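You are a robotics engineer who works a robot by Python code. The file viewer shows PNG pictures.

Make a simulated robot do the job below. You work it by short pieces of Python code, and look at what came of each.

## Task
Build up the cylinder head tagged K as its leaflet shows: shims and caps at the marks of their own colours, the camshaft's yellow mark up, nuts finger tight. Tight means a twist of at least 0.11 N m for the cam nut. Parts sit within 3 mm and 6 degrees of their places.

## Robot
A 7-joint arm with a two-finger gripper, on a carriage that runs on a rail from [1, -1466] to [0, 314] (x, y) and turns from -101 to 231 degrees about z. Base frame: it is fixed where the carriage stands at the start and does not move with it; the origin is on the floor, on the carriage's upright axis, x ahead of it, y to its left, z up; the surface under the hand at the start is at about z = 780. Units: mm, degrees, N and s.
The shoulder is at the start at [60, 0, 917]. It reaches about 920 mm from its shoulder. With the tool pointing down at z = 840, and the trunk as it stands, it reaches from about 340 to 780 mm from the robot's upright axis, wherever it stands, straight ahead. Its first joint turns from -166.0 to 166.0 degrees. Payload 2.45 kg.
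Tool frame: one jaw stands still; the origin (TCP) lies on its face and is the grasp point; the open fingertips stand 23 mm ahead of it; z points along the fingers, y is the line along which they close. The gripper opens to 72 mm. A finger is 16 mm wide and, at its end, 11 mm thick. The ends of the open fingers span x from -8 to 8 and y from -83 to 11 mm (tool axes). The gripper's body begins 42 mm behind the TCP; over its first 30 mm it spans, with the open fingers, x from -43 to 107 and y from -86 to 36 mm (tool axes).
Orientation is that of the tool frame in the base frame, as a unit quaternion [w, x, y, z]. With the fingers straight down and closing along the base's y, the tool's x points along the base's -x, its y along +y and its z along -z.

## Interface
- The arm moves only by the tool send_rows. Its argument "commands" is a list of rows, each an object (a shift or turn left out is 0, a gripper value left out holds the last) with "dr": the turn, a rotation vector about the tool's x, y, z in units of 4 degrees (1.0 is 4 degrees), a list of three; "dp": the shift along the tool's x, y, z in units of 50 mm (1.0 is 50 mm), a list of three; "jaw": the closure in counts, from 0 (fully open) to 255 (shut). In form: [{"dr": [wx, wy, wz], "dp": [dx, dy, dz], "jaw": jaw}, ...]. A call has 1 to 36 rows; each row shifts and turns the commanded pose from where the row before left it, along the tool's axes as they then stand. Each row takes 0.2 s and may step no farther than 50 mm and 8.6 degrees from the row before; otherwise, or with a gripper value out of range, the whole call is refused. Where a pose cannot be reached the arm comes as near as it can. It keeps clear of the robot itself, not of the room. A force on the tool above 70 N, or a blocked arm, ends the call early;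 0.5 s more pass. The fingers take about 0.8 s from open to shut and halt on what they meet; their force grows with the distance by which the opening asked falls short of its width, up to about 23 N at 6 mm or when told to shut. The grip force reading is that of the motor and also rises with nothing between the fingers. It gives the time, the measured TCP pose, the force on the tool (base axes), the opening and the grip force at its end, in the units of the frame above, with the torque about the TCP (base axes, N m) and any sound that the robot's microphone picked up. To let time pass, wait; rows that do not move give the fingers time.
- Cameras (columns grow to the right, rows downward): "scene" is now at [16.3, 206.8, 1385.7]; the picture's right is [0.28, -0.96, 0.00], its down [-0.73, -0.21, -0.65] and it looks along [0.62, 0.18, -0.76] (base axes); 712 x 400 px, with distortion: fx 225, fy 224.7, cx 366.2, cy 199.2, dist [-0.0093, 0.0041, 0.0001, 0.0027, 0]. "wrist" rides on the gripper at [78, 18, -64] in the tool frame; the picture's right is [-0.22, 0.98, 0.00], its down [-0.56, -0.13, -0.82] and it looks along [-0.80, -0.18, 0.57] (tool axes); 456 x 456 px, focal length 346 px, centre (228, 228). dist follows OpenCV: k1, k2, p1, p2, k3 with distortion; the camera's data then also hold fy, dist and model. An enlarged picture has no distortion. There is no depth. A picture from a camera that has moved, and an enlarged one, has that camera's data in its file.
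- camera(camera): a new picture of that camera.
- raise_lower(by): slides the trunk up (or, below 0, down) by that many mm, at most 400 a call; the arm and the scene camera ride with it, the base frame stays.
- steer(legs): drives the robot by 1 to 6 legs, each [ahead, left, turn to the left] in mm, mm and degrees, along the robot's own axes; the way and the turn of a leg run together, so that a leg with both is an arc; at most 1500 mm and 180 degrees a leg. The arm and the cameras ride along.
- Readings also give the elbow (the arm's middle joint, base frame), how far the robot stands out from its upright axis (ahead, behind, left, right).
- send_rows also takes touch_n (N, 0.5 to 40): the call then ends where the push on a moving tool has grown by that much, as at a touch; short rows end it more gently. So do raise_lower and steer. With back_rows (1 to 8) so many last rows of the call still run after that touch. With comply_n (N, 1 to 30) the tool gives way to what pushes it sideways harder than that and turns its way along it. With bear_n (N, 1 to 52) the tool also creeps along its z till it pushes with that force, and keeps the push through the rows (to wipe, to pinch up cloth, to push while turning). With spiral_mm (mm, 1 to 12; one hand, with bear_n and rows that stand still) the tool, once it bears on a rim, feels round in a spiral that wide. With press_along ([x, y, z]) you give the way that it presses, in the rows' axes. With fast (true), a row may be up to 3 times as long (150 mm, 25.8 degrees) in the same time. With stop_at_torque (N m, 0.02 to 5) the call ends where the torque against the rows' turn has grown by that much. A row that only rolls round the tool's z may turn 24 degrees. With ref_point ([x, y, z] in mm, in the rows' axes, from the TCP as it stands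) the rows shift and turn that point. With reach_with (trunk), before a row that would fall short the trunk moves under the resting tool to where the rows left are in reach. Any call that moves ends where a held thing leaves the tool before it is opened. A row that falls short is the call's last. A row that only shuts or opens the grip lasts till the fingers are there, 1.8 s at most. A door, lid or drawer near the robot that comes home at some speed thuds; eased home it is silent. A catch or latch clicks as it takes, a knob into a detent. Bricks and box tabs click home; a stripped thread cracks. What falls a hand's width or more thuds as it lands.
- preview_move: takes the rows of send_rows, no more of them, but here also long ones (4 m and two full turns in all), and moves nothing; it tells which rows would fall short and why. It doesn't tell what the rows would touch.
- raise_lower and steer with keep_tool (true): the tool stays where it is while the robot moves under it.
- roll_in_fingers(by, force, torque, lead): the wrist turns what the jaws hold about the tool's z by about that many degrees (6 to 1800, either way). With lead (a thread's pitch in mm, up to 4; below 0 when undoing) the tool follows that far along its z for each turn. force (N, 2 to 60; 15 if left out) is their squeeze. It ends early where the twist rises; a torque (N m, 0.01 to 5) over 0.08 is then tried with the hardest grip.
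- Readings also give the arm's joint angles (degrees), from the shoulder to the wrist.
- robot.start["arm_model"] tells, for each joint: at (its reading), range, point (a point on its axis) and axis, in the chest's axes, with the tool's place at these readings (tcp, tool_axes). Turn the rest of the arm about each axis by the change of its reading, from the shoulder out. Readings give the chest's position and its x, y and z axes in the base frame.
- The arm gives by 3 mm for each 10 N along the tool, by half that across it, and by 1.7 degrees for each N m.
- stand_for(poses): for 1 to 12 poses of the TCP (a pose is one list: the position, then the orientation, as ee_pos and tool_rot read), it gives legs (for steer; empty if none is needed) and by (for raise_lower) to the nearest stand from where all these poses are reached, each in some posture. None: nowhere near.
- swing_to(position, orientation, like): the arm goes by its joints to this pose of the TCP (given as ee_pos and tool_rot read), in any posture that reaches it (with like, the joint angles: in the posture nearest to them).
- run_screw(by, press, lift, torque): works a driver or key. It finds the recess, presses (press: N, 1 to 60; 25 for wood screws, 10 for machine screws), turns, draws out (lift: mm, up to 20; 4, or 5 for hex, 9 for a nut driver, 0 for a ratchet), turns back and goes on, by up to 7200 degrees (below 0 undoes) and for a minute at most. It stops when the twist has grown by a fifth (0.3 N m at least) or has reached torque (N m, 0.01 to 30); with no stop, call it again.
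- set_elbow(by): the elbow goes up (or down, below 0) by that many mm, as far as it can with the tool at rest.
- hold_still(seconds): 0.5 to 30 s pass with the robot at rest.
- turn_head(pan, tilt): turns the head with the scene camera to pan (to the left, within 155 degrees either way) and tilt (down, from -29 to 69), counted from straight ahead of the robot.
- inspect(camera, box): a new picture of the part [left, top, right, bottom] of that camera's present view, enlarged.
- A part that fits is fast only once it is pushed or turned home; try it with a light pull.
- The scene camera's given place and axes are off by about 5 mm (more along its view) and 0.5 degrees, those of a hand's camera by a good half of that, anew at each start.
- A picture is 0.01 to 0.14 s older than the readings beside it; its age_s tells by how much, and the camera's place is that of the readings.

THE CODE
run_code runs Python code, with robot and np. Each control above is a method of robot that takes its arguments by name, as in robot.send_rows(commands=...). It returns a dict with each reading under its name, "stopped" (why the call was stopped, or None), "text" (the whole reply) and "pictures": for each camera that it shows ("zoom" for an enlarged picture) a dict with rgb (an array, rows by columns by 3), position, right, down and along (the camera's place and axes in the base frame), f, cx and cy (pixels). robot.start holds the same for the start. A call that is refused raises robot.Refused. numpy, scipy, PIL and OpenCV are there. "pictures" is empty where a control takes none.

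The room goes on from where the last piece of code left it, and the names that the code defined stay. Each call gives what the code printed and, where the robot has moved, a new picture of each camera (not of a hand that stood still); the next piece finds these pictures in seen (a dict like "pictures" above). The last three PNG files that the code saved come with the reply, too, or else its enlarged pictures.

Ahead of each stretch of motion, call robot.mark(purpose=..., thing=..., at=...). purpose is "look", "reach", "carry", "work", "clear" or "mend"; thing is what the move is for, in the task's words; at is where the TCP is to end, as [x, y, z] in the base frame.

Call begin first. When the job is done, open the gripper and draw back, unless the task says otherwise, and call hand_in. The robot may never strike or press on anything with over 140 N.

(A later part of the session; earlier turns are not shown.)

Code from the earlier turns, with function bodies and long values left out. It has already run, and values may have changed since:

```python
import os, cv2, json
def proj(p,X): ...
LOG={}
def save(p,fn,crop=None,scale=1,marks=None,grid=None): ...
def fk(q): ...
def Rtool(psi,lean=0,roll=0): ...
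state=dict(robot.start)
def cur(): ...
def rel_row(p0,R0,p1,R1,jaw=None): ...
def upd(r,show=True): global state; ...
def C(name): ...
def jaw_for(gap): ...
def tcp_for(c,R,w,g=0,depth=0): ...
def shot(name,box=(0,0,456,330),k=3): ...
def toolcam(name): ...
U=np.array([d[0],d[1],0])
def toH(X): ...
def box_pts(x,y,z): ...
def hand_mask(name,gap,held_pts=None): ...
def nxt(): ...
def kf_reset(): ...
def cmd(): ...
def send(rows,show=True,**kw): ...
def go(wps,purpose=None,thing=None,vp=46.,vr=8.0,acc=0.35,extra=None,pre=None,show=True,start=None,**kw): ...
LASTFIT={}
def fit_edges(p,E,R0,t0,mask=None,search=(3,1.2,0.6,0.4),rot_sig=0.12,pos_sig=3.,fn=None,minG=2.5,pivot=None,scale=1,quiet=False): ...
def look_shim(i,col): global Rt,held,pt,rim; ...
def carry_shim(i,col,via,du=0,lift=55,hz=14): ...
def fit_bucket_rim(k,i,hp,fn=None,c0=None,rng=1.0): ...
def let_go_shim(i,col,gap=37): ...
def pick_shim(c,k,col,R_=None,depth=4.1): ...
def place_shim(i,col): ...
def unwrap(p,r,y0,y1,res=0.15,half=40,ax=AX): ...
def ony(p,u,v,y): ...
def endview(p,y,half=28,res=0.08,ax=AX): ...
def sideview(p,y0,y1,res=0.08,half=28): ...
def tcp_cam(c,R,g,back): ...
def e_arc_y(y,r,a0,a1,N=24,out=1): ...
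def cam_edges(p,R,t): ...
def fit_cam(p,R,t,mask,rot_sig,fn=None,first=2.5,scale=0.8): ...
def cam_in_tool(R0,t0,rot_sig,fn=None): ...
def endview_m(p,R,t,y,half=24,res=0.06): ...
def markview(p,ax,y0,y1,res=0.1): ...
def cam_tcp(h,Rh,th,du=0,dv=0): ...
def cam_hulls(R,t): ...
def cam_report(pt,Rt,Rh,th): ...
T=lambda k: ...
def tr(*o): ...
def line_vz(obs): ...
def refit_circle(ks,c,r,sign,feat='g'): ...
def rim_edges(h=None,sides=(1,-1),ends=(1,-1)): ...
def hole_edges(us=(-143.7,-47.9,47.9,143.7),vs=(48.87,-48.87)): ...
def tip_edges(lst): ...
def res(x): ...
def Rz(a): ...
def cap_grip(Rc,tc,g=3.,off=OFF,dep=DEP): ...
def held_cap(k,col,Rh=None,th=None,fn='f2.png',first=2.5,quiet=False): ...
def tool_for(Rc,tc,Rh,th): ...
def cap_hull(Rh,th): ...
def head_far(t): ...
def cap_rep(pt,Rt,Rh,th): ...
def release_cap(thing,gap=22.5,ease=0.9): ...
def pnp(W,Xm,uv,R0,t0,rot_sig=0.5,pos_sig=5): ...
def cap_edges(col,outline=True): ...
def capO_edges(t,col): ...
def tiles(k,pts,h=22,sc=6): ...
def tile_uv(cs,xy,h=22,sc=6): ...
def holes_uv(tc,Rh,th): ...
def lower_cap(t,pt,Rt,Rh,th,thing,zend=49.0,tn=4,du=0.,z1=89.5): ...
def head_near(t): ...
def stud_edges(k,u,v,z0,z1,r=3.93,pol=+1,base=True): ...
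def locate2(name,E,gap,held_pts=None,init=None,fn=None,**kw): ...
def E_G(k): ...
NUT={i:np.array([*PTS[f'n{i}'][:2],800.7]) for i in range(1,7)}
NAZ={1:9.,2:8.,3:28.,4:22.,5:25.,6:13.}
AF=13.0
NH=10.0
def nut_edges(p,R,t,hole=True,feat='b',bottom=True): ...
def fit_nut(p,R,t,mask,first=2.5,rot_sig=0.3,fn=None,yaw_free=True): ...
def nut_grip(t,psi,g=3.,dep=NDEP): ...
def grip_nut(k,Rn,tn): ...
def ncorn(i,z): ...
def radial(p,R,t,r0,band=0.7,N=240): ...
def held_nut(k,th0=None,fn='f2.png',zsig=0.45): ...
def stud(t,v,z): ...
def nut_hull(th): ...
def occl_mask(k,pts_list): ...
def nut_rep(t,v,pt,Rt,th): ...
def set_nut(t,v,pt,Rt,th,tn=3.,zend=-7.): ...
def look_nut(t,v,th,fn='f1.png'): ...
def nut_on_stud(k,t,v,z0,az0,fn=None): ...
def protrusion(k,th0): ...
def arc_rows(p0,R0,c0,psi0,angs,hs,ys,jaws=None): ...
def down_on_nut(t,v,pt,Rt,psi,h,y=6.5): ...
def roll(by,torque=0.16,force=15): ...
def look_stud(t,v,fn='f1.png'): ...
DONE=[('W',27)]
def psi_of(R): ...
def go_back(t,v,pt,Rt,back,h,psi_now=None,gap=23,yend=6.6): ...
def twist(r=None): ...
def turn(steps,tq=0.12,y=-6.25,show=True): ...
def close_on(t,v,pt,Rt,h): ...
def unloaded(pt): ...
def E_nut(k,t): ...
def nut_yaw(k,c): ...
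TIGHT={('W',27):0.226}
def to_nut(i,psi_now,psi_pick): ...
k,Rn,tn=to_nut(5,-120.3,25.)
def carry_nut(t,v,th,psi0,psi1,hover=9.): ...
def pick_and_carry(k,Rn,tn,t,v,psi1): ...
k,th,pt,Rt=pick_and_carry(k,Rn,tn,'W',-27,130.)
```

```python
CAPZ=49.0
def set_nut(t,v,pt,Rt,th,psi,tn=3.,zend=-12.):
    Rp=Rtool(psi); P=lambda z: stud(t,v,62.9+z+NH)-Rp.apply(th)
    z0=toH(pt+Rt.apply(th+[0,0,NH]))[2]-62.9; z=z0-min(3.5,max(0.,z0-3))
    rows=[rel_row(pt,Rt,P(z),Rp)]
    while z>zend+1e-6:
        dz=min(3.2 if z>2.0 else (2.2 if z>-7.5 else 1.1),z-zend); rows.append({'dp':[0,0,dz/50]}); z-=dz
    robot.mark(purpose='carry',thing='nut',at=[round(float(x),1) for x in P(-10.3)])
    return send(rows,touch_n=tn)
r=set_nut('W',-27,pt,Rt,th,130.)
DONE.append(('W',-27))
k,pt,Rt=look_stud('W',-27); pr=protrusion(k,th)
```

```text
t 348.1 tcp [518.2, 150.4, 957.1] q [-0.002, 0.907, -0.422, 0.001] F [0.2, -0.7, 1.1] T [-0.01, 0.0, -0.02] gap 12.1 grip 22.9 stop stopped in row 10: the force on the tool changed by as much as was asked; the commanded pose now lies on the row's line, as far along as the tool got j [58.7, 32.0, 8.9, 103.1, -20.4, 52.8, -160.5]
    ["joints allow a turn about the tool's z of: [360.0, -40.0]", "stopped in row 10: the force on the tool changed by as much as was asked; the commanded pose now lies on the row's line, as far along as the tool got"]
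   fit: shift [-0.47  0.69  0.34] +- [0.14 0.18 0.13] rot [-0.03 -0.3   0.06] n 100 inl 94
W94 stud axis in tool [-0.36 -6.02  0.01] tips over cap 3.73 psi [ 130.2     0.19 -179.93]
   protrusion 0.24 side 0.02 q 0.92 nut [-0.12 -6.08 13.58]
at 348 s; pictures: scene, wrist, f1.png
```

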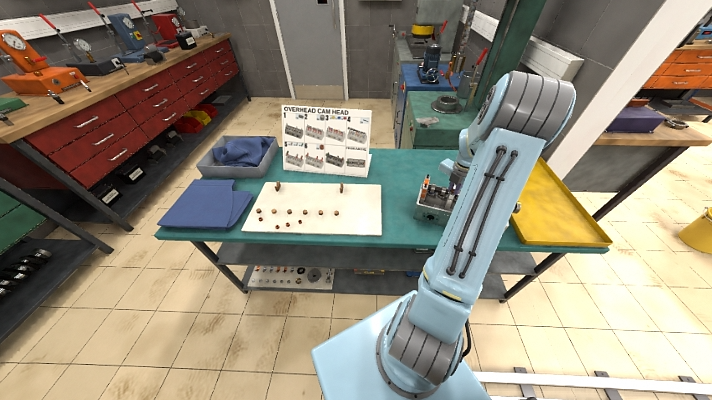

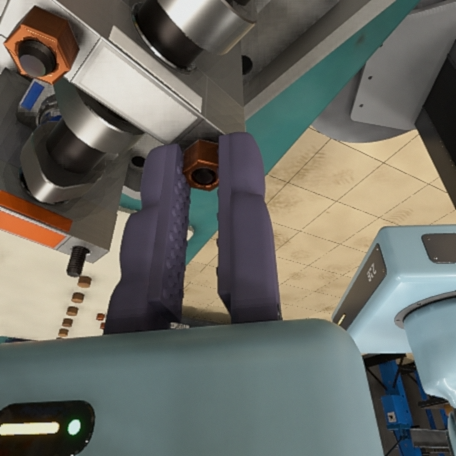

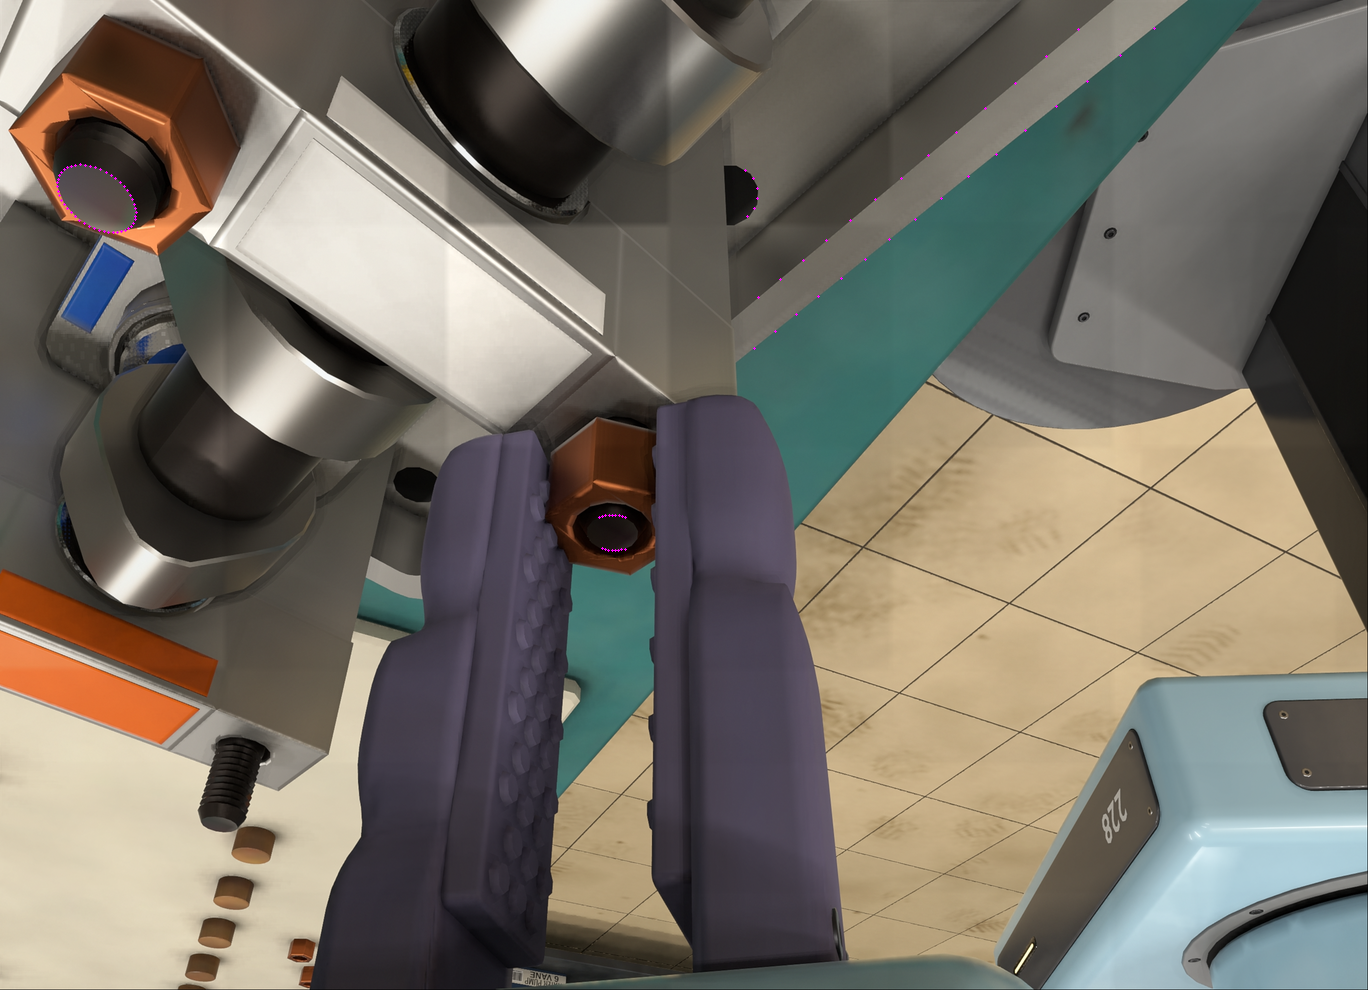

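```python
def turn(steps,tq=0.12,y=-6.15,show=True,fast=False):
    rows=[{'dr':[0,0,a/4],'dp':[0,0,1.25*a/360/50]} if a else {} for a in steps]; R0=cur()[1]
    kw={'fast':True} if fast else {}
    r=upd(robot.send_rows(commands=rows,ref_point=[0,y,0],stop_at_torque=tq,**kw),show); kf_reset()
    print('   twist %.3f'%twist(),'psi %.1f -> %.1f'%(psi_of(R0),psi_of(cur()[1])),'elbow',r['elbow']); return r
def stroke(total,tq=0.12,vmax=12.):
    n=int(np.ceil((total-24)/vmax)); return turn([4,8]+[(total-24)/n]*n+[8,4],tq=tq,fast=True)
robot.mark(purpose='work',thing='nut',at=[round(float(x),1) for x in stud('W',-27,CAPZ+24.7)])
r=stroke(360)
k,pt,Rt=look_stud('W',-27); pr=protrusion(k,th)
```

```text
t 354.8 tcp [519.3, 151.7, 956.7] q [0.002, 0.907, -0.421, 0.0] F [-4.1, 0.9, -4.6] T [-0.08, 0.03, 0.05] gap 12.2 grip 22.8 stop None j [6.1, 67.1, -86.3, 103.0, 38.3, 97.8, 123.3]
    ["joints allow a turn about the tool's z of: [100.0, -360.0]"]
   twist 0.029 psi 130.1 -> 130.2 elbow [408.7, 456.8, 1172.8]
   fit: shift [-0.64 -0.62 -1.01] +- [0.17 0.21 0.15] rot [-0.08 -0.25  0.03] n 101 inl 93
W95 stud axis in tool [-0.29 -5.82 -0.03] tips over cap 2.76 psi [130.32   0.12 179.65]
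   protrusion 1.53 side 0.01 q 0.73 nut [ 0.16 -5.94 13.58]
at 355 s; pictures: scene, wrist, f1.png
```

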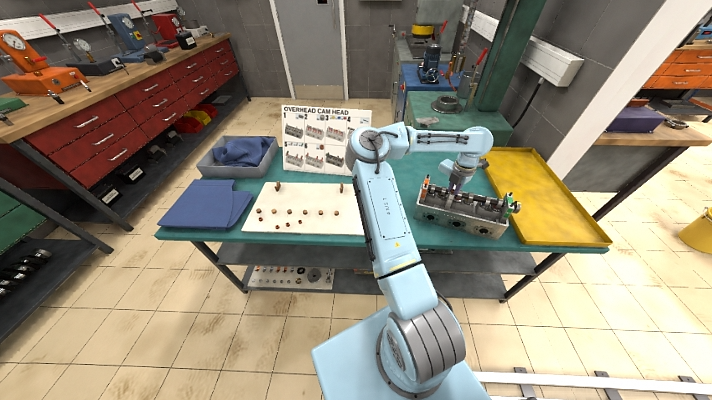

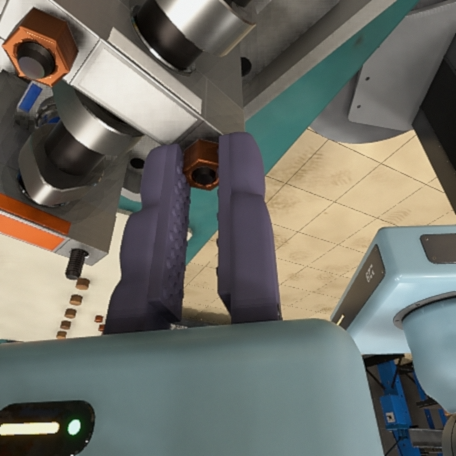

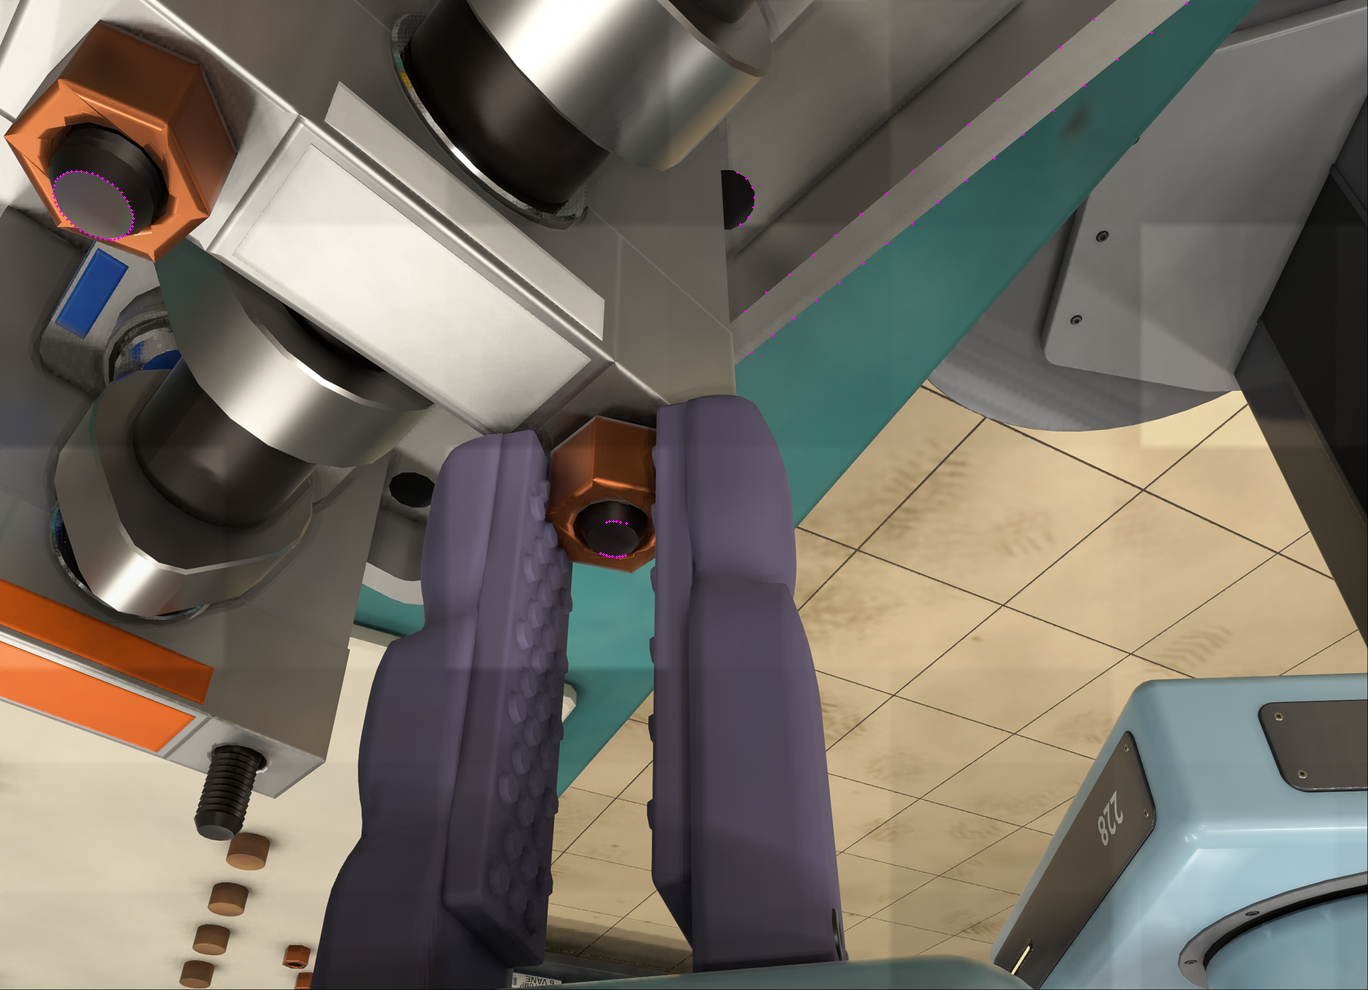

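```python
def regrip(t,v,pt,Rt,pr,back=360):
    h=3.18-pr
    go_back(t,v,unloaded(pt),Rt,back,h-0.5)
    k,pt,Rt=look_stud(t,v,fn=None)
    ax=Rt.inv().apply(stud(t,v,toH(pt)[2])-pt); assert abs(ax[0])<2 and abs(ax[1]+6.6)<2,ax
    close_on(t,v,unloaded(pt),Rt,h); assert 11.8<state['finger_gap']<13.2
def measure(t,v,fn='f1.png'):
    k,pt,Rt=look_stud(t,v,fn=fn); pr=protrusion(k,[0.1,-6.1,14.6]); return k,pt,Rt,pr
regrip('W',-27,pt,Rt,1.5)
r=stroke(360); assert not r['stopped']
k,pt,Rt,pr=measure('W',-27); assert 2.4<pr<3.1
regrip('W',-27,pt,Rt,2.75)
```

```text
t 360.4 tcp [516.6, 150.9, 955.9] q [0.0, 0.907, -0.421, 0.003] F [-0.3, 0.0, -0.3] T [0.03, 0.0, 0.01] gap 23.2 grip 0.0 stop None j [60.0, 32.1, 10.8, 103.4, -22.0, 52.3, -158.9]
    ["joints allow a turn about the tool's z of: [360.0, -40.0]"]
   elbow [268.9, 220.4, 1338.9]
   fit: shift [-0.51  0.91 -0.1 ] +- [0.12 0.13 0.1 ] rot [-0.16 -0.11 -0.01] n 116 inl 105
W96 stud axis in tool [-0.16 -6.86  0.01] tips over cap 2.76 psi [ 130.24   -0.13 -179.9 ]
t 361.4 tcp [517.1, 151.3, 955.9] q [0.001, 0.907, -0.42, 0.003] F [0.7, 1.0, 0.1] T [-0.02, 0.0, 0.05] gap 12.3 grip 23.3 stop None j [60.0, 32.1, 10.8, 103.4, -22.0, 52.3, -158.9]
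    ["joints allow a turn about the tool's z of: [360.0, -40.0]"]
t 368.2 tcp [518.0, 151.7, 956.1] q [0.0, 0.907, -0.422, 0.004] F [2.6, -0.9, 0.0] T [-0.03, 0.04, -0.03] gap 12.3 grip 23.0 stop None j [6.1, 66.7, -86.0, 103.5, 39.0, 97.0, 123.4]
    ["joints allow a turn about the tool's z of: [100.0, -360.0]"]
   twist -0.015 psi 130.3 -> 130.1 elbow [407.7, 456.2, 1170.5]
   fit: shift [-0.08  1.15  0.62] +- [0.16 0.2  0.14] rot [-0.13 -0.15 -0.03] n 99 inl 94
W97 stud axis in tool [-0.11 -6.02  0.01] tips over cap 1.65 psi [ 130.23   -0.12 -179.89]
   protrusion 2.79 side 0.03 q 0.81 nut [-0.48 -6.28 14.6 ]
t 373.0 tcp [516.9, 151.1, 956.6] q [0.001, 0.908, -0.42, 0.006] F [-0.5, -0.4, 0.4] T [-0.01, 0.0, -0.03] gap 22.9 grip 0.1 stop None j [59.1, 31.8, 9.5, 103.5, -21.1, 52.1, -159.6]
    ["joints allow a turn about the tool's z of: [360.0, -40.0]"]
   elbow [270.6, 225.9, 1341.0]
   fit: shift [ 0.63  0.67 -0.06] +- [0.11 0.12 0.1 ] rot [-0.15 -0.19  0.06] n 115 inl 108
W98 stud axis in tool [ 0.27 -6.5   0.01] tips over cap 3.50 psi [ 130.29   -0.29 -179.92]
t 373.7 tcp [518.8, 151.9, 956.7] q [0.001, 0.908, -0.42, 0.006] F [-0.7, 0.3, 1.3] T [-0.05, 0.08, 0.02] gap 12.4 grip 22.5 stop None j [59.0, 32.0, 9.5, 103.6, -21.0, 52.0, -159.5]
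    ["joints allow a turn about the tool's z of: [360.0, -40.0]"]
at 374 s; pictures: scene, wrist, f1.png
```

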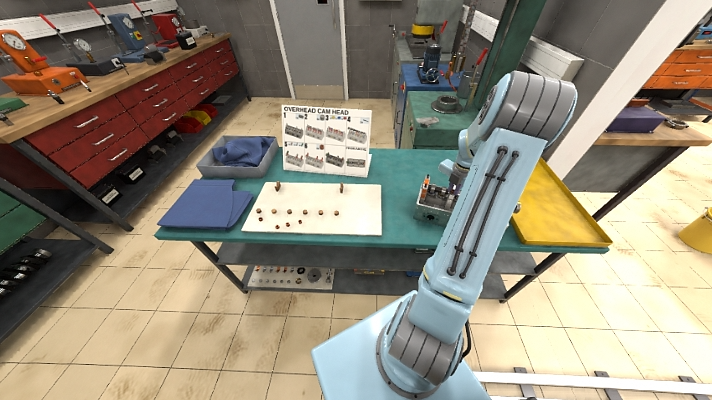

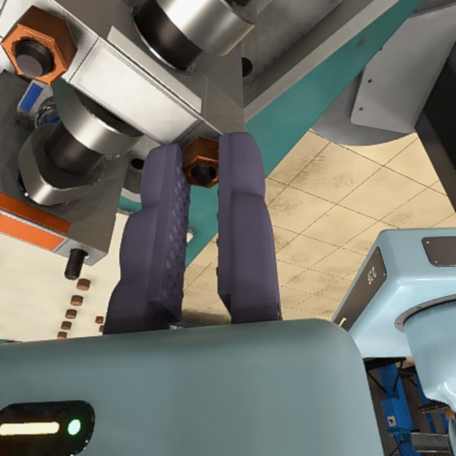

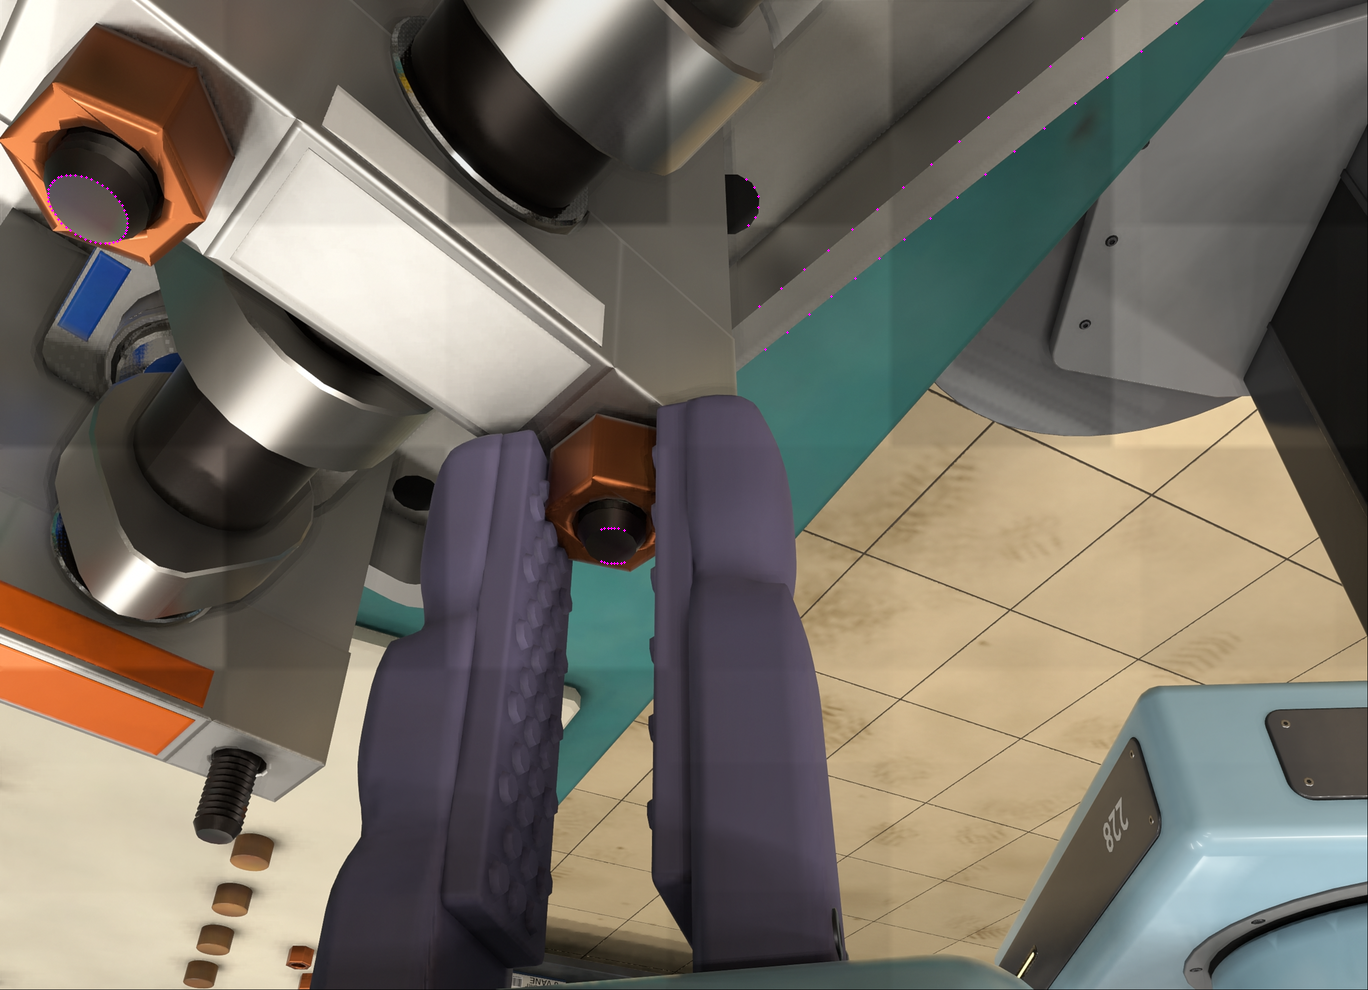

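```python
r=stroke(345,tq=0.1)
if not r['stopped']: r=turn([2.0]*24,tq=0.13)
k=nxt(); shot(k,(110,60,300,250),k=6); pr=protrusion(k,[0.1,-6.1,14.6]); nut_yaw(k,[0.1,-6.1,14.6]); save(LOG[k],'f1.png',crop=(330,380,780,830),scale=1.6)
```

```text
t 380.6 tcp [519.8, 150.0, 955.1] q [-0.003, 0.954, -0.299, 0.003] F [-1.8, 1.3, -0.6] T [0.01, 0.13, 0.03] gap 12.4 grip 23.1 stop None j [6.7, 64.0, -82.9, 103.1, 38.3, 93.3, 111.6]
    ["joints allow a turn about the tool's z of: [110.0, -360.0]"]
   twist 0.016 psi 130.4 -> 145.2 elbow [400.8, 451.2, 1189.2]
t 385.4 tcp [517.3, 152.5, 954.6] q [-0.001, 0.868, -0.496, 0.001] F [0.0, 0.9, 0.7] T [0.03, 0.07, -0.06] gap 12.4 grip 23.1 stop stopped in row 13: the torque grew by the amount asked; the commanded pose is now the measured one j [5.9, 68.7, -87.9, 103.5, 38.9, 100.2, 130.9]
    ["joints allow a turn about the tool's z of: [90.0, -360.0]", 'stopped in row 13: the torque grew by the amount asked; the commanded pose is now the measured one']
   twist -0.065 psi 145.2 -> 120.5 elbow [412.1, 460.0, 1160.4]
   protrusion 3.99 side 0.01 q 0.71 nut [ 0.53 -6.   14.6 ]
   nut yaw in hand 1.17 [ 0.01 -6.05 14.74]
at 385 s; pictures: scene, wrist, f1.png
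```

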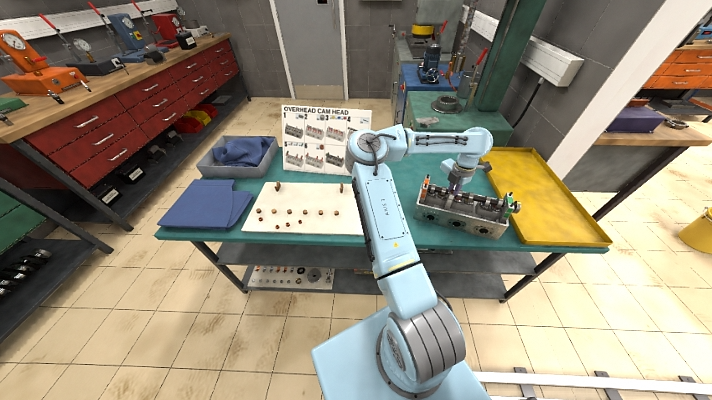

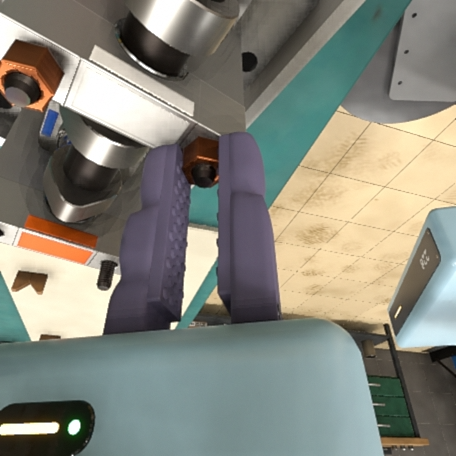

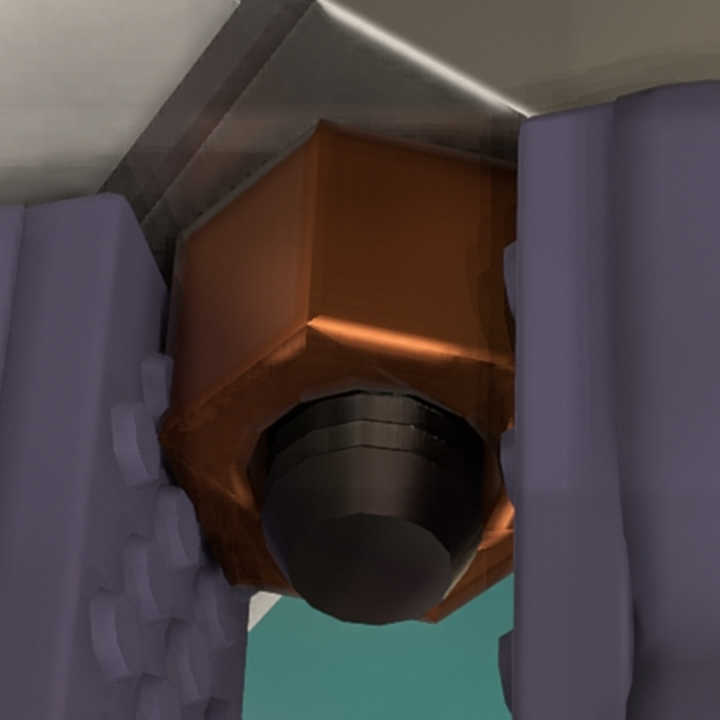

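```python
r=turn([1.5,1.5,1.5,0],tq=0.36)
k=nxt(); shot(k,(110,60,300,250),k=6); nut_yaw(k,[0.1,-6.1,14.6]); save(LOG[k],'f1.png',crop=(330,380,780,830),scale=1.6)
```

```text
t 386.7 tcp [517.1, 152.9, 954.6] q [0.0, 0.851, -0.526, 0.001] F [-1.2, 0.6, -0.1] T [-0.02, -0.04, 0.12] gap 12.4 grip 22.5 stop None j [5.9, 69.4, -88.7, 103.5, 38.9, 101.4, 134.2]
    ["joints allow a turn about the tool's z of: [80.0, -360.0]"]
   twist 0.113 psi 120.5 -> 116.6 elbow [413.4, 460.7, 1158.4]
   nut yaw in hand 1.98 [ 0.21 -5.98 14.42]
at 387 s; pictures: scene, wrist, f1.png
```

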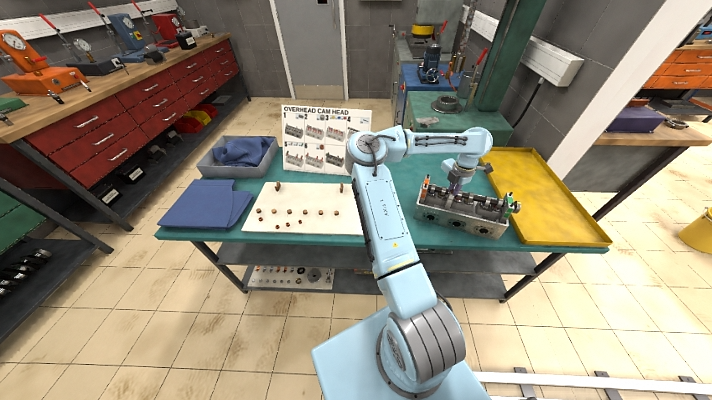

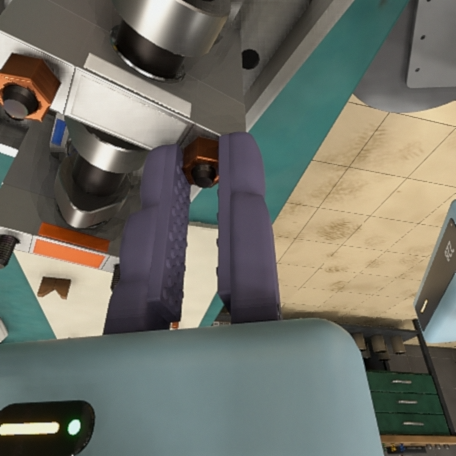

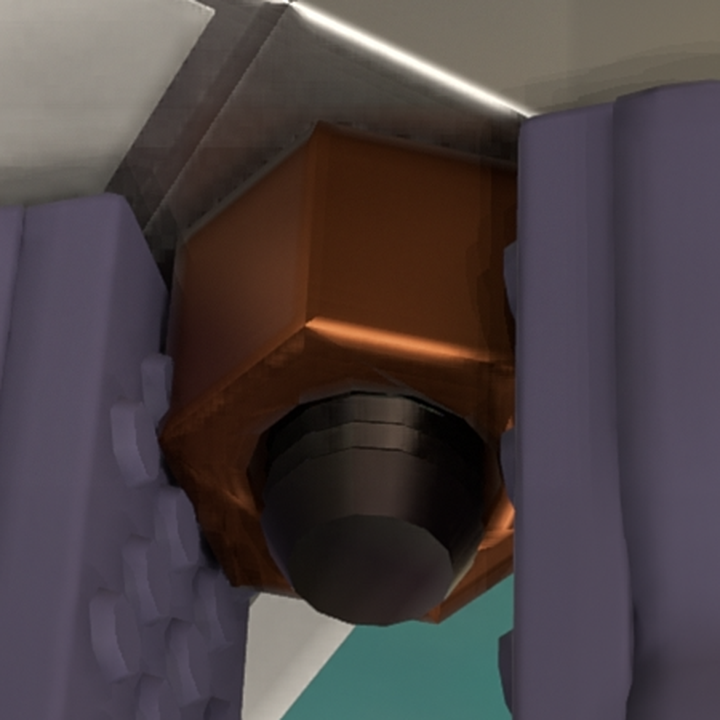

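```python
def read_twist(n=3):
    ts=[twist()]
    for i in range(n): upd(robot.hold_still(seconds=0.5),False); ts.append(twist())
    print('   twists',np.round(ts,3),'mean %.3f'%np.mean(ts)); return np.mean(ts)
r=turn([1.5,1.5],tq=0.25)
tw=read_twist(3)
k=nxt(); shot(k,(110,60,300,250),k=6); nut_yaw(k,[0.1,-6.1,14.6]); save(LOG[k],'f1.png',crop=(330,380,780,830),scale=1.6)
```

```text
t 387.4 tcp [517.3, 152.2, 955.0] q [-0.001, 0.838, -0.546, 0.0] F [-0.3, 0.7, 1.2] T [0.01, -0.06, 0.18] gap 12.4 grip 23.3 stop None j [5.8, 69.9, -89.3, 103.6, 38.9, 102.2, 136.3]
    ["joints allow a turn about the tool's z of: [80.0, -360.0]"]
   twist 0.175 psi 116.6 -> 113.8 elbow [418.3, 462.5, 1154.2]
   twists [0.17 0.13 0.09 0.09] mean 0.119
   nut yaw in hand 2.76 [ 0.19 -6.02 14.38]
at 389 s; pictures: scene, wrist, f1.png
```

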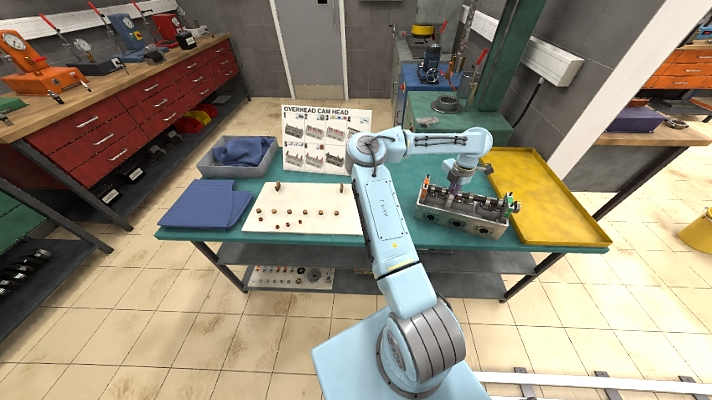

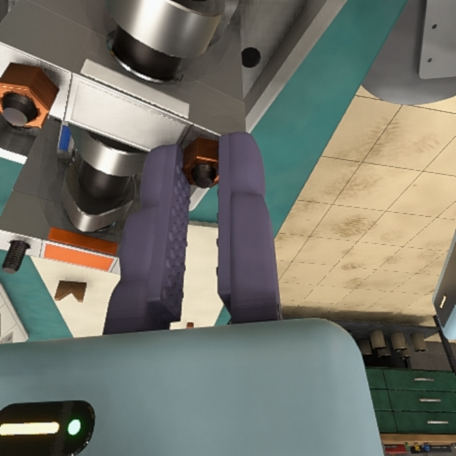

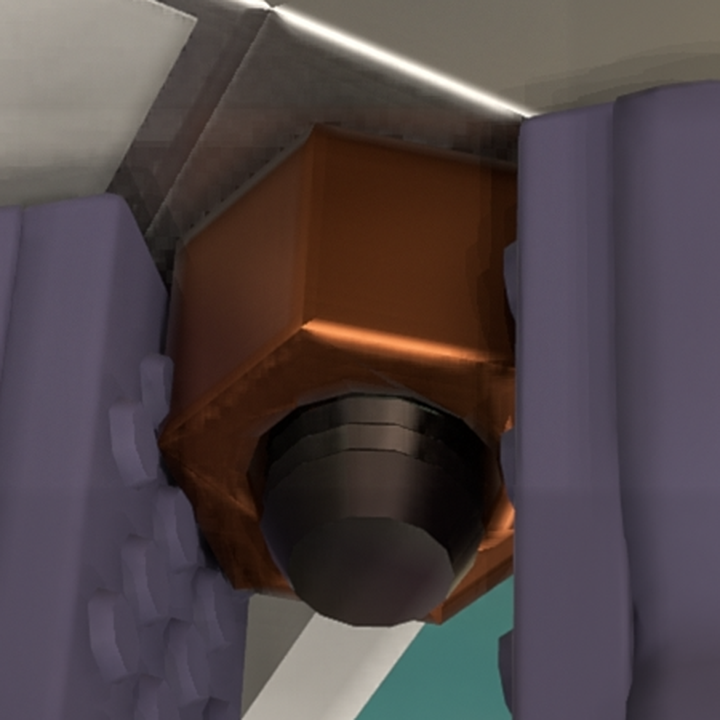

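```python
r=turn([2,2,2],tq=0.25)
tw=read_twist(4); print(state['text'].split('\n')[:8])
k=nxt(); shot(k,(110,60,300,250),k=6); nut_yaw(k,[0.1,-6.1,14.6]); save(LOG[k],'f1.png',crop=(330,380,780,830),scale=1.6)
```

```text
t 390.1 tcp [517.1, 152.5, 955.0] q [-0.002, 0.808, -0.59, 0.001] F [0.0, 0.8, 0.1] T [-0.01, -0.06, 0.24] gap 12.4 grip 22.9 stop None j [5.8, 71.1, -90.4, 103.6, 38.9, 104.0, 141.1]
    ["joints allow a turn about the tool's z of: [70.0, -360.0]"]
   twist 0.235 psi 113.5 -> 107.7 elbow [417.3, 460.9, 1148.1]
   twists [0.23 0.13 0.16 0.07 0.15] mean 0.147
['clock: 392.1', 'ee_pos: [517.0, 152.6, 955.0]', 'tool_rot: [-0.001, 0.806, -0.592, 0.0]', 'force: [-1.0, 0.3, 0.2]', 'mean force: [-0.43, -0.14, 0.44]', 'wrist_torque: [-0.05, -0.1, 0.15]', 'finger_gap: 12.4', 'grip_force: 23.0']
   nut yaw in hand 4.92 [-0.12 -6.09 14.52]
at 392 s; pictures: scene, wrist, f1.png
```

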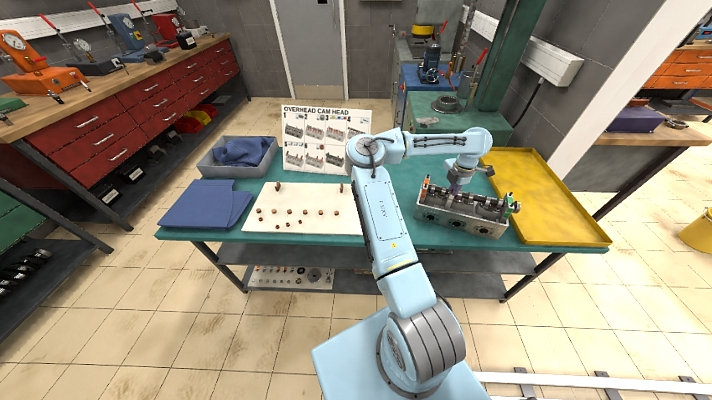

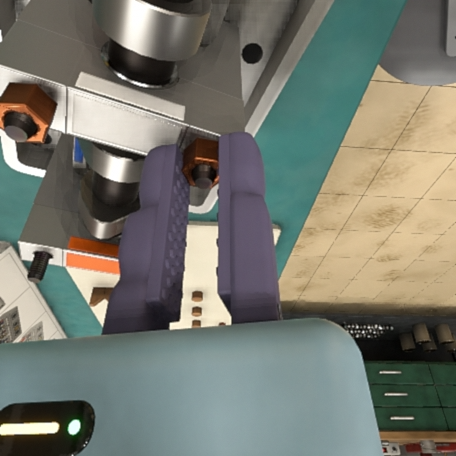

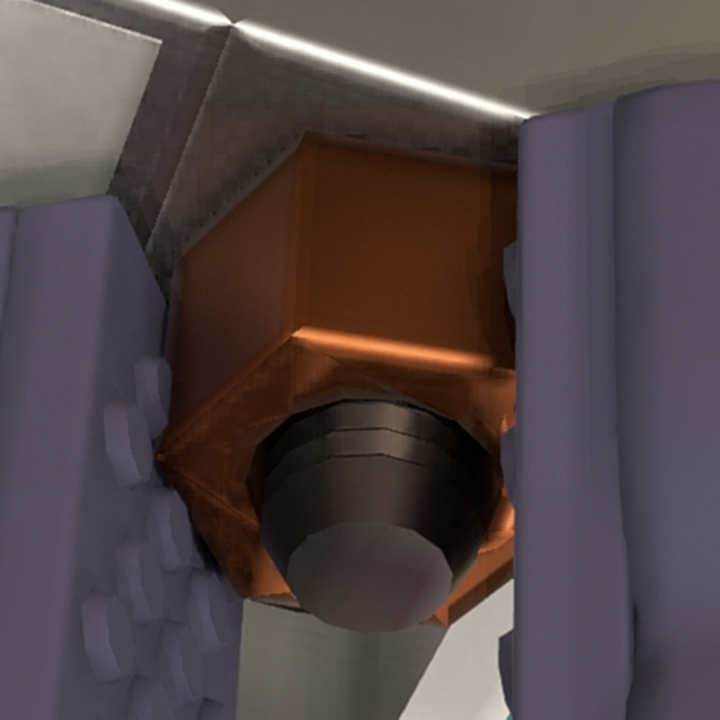

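```python
TIGHT[('W',-27)]=0.235
for kk in ('W80','W87','W89','W90'): print(kk,LOG[kk]['rgb'].shape,round(psi_of(LOG[kk]['R']),1),end=''); nut_yaw(kk,[0.1,-6.1,14.6])
def nut_az(k,t,v,az0,pr=4.03,fn=None):
    W=T(k); c=stud(t,v,62.9-pr); best=None
    for da in (-10,-5,0,5,10):
        R=Rz(az0+da); tt=c
        for srch in ((1.0,0.6),(0.4,0.3)):
            E=nut_edges(W,R,tt,hole=False); R,tt=fit_edges(W,E,R,tt,None,search=srch,rot_sig=np.array([0.1,0.1,8]),pos_sig=0.25,pivot=tt,quiet=True,minG=1.0)
        n=int((np.abs(LASTFIT['e'])<0.08).sum())
        if best is None or n>best[0]: best=(n,R,tt,len(E))
    n,R,tt,N=best; az=R.as_euler('ZYX',degrees=True)[0]; print('   nut',t,v,'az %.1f'%az,'inliers',n,N,'offset',toH(tt)-toH(c))
    if fn:
        uv=proj(W,R.apply(np.array([e[0] for e in nut_edges(W,R,tt,hole=False)]))+tt); m_=uv.mean(0); save(W,fn,crop=(m_[0]-300,m_[1]-300,m_[0]+300,m_[1]+300),scale=1.2,marks=uv)
    return az
a1=nut_az('W98','W',27,-118.6,fn='f1.png'); a1=nut_az('W94','W',27,-118.6)
print('engaged at',psi_of(LOG['W80']['R']),'-> turned',1080+(psi_of(LOG['W80']['R'])-a1))
```

```text
W80 (1981, 2737, 3) -107.2   nut yaw in hand 2.74 [-0.48 -6.21 14.93]
W87 (1981, 2737, 3) 78.8   nut yaw in hand 2.56 [-0.27 -6.13 14.8 ]
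W89 (1141, 1141, 3) -116.1   nut yaw in hand 0.30 [-0.15 -6.02 14.96]
W90 (1141, 1141, 3) -120.2   nut yaw in hand 1.57 [-0.18 -6.03 14.83]
   nut W 27 az -118.8 inliers 103 148 offset [ 0.3  -0.02 -0.42]
   nut W 27 az -118.7 inliers 106 148 offset [ 0.37 -0.02 -0.51]
engaged at -107.19426488531724 -> turned 1091.550026270688
at 392 s; pictures: f1.png
```

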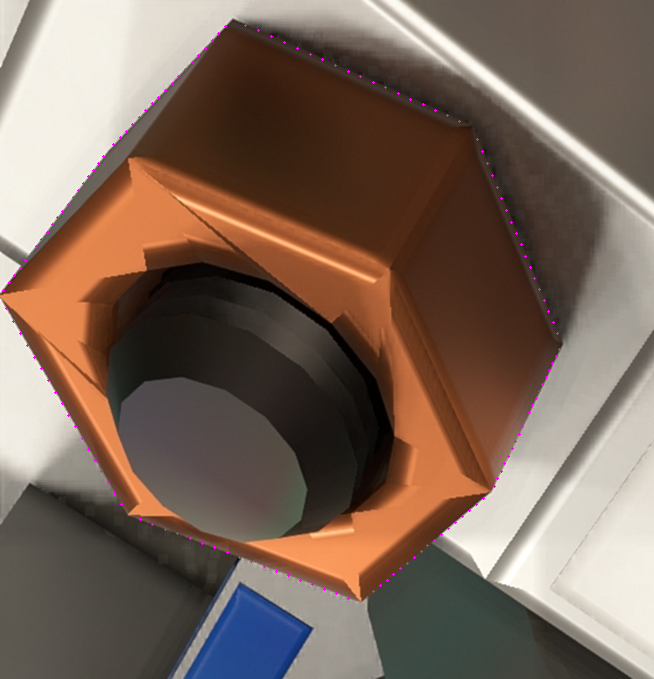

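```python
def to_nut(i,psi_now,psi_pick):
    pg,Rg=nut_grip(NUT[i],psi_pick); p0,R0=cmd()
    robot.mark(purpose='clear',thing='nut',at=[round(float(v),1) for v in p0+[0,0,20]])
    send([{'jaw':jaw_for(20)},{'dp':[0,3.0/50,-1.5/50]}],show=False)
    p0,R0=cmd(); f=lambda s:Rtool(psi_now+s*(psi_pick-psi_now))
    mid=np.array([0.5*(p0[0]+pg[0])+10,max(400,0.5*(p0[1]+pg[1])),990])
    wps=[(p0+[0,0,22],R0,None,6),(p0+[0,12,48],f(0.06),None,20),(mid,f(0.48),None,100),(pg+[0,-20,85],f(0.92),None,45),(pg+[0,0,27],Rg,None)]
    r=go(wps,'reach','nut',vr=8.5)
    k=nxt(); shot(k,(60,0,360,250),k=6); W=C(k)
    Rn,tn=fit_nut(W,Rz(psi_pick),NUT[i],hand_mask(k,20),fn='f1.png',first=3); print(k,tn,Rn.as_euler('ZYX',degrees=True))
    return k,Rn,tn
k,Rn,tn=to_nut(4,107.6-360,NAZ[4]-60)
```

```text
t 399.1 tcp [486.5, 726.4, 840.4] q [0.001, 0.326, 0.945, -0.001] F [0.3, 0.8, -0.3] T [-0.02, 0.0, 0.0] gap 19.6 grip 0.0 stop None j [-34.9, 57.9, -39.9, 88.0, 28.2, 59.5, 31.8]
    ["joints allow a turn about the tool's z of: [210.0, -270.0]"]
   rows 28 err [ 3.35  0.74 -1.7 ] rot err [-0.15 -0.07 -0.07]
   fit: shift [-0.05  0.07  0.11] +- [0.06 0.11 0.16] rot [0.01 0.06 0.1 ] n 188 inl 159
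W103 [475.74 717.97 798.57] [-35.99   0.06   0.09]
at 399 s; pictures: scene, wrist, f1.png
```

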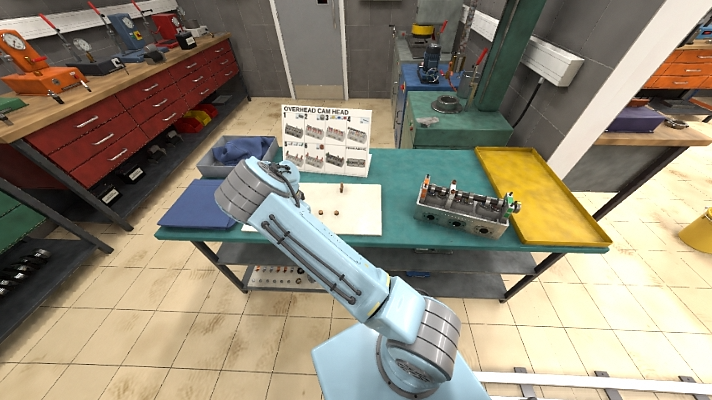

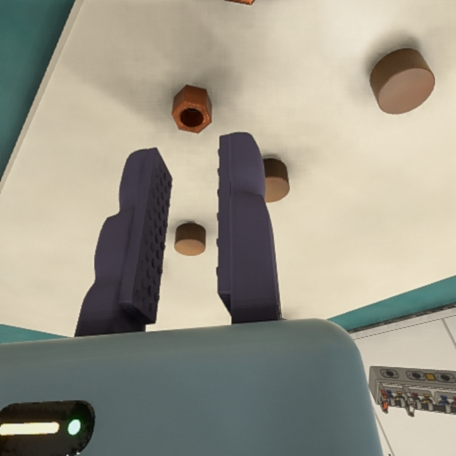

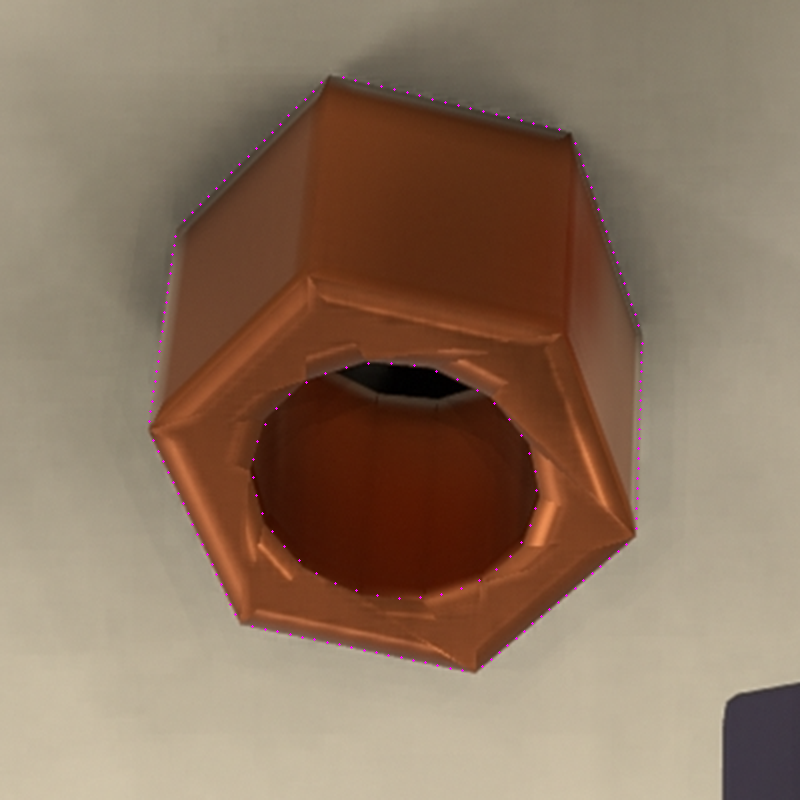

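```python
NDEP=8.2
def nut_grip(t,psi,g=3.,dep=None): R=Rtool(psi); return tcp_for(t,R,AF,g,dep or NDEP),R
def carry_nut(t,v,th,psi0,psi1,hover=9.):
    Rp=Rtool(psi1); ph=stud(t,v,62.9+hover+NH)-Rp.apply(th); p0,R0=cmd(); f=lambda s:Rtool(psi0+s*(psi1-psi0))
    ym=max(400,0.5*(p0[1]+ph[1])); mid=np.array([0.5*p0[0]+0.5*ph[0],ym,1005])
    return go([(p0+[0,0,40],R0,None,22),(mid,f(0.55),None,110),(ph+35*U+[0,0,24],f(0.95),None,35),(ph,Rp,None)],'carry','nut',vp=44,vr=8.4,acc=0.3,extra=[{}])
def pick_and_carry(k,Rn,tn,t,v,psi1):
    psi0=Rn.as_euler('ZYX',degrees=True)[0]
    r=grip_nut(k,Rn,tn); assert 11.8<r['finger_gap']<13.2
    k=nxt(); shot(k,(110,60,300,250),k=6); Rh,th=held_nut(k,fn='f2.png'); assert abs(th[0])<1.8 and abs(th[2]-14.8)<1.8
    carry_nut(t,v,th,psi0,psi1)
    return look_nut(t,v,th)
k,th,pt,Rt=pick_and_carry(k,Rn,tn,'O',27,135.)
```

```text
t 401.3 tcp [480.4, 724.9, 814.9] q [0.001, 0.308, 0.951, -0.001] F [0.1, 0.0, -0.2] T [0.05, 0.0, 0.01] gap 12.3 grip 22.6 stop None j [-34.4, 59.4, -37.9, 89.1, 30.5, 55.6, 30.0]
    ['mean force: [0.35, 0.37, -0.24]', "joints allow a turn about the tool's z of: [210.0, -270.0]"]
   rows 7 err [0.54 1.26 1.53] rot err [-0.14 -0.07  0.1 ]
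   held nut [ 0.41 -6.23 15.02] depth votes [ 0.9  -0.32 -0.38]
t 406.6 tcp [596.5, 225.9, 978.2] q [0.001, 0.924, -0.382, -0.001] F [0.5, -0.7, 0.9] T [0.02, -0.03, 0.04] gap 12.3 grip 22.7 stop None j [41.6, 36.5, -0.5, 89.5, -16.8, 63.3, -164.2]
    ["joints allow a turn about the tool's z of: [360.0, -30.0]"]
   rows 25 err [-1.57 -0.85  0.5 ] rot err [-0.06  0.15  0.08]
   held nut [ 0.35 -6.21 15.06] depth votes [ 0.46 -0.05 -0.28]
   fit: shift [-0.03  0.78  1.29] +- [0.12 0.18 0.1 ] rot [-0.18 -0.35 -0.07] n 156 inl 147
   nut bottom - stud tip [-1.07 -1.36  7.45] tilt [ 0.04 -0.43]
at 407 s; pictures: scene, wrist, f2.png, f1.png
```

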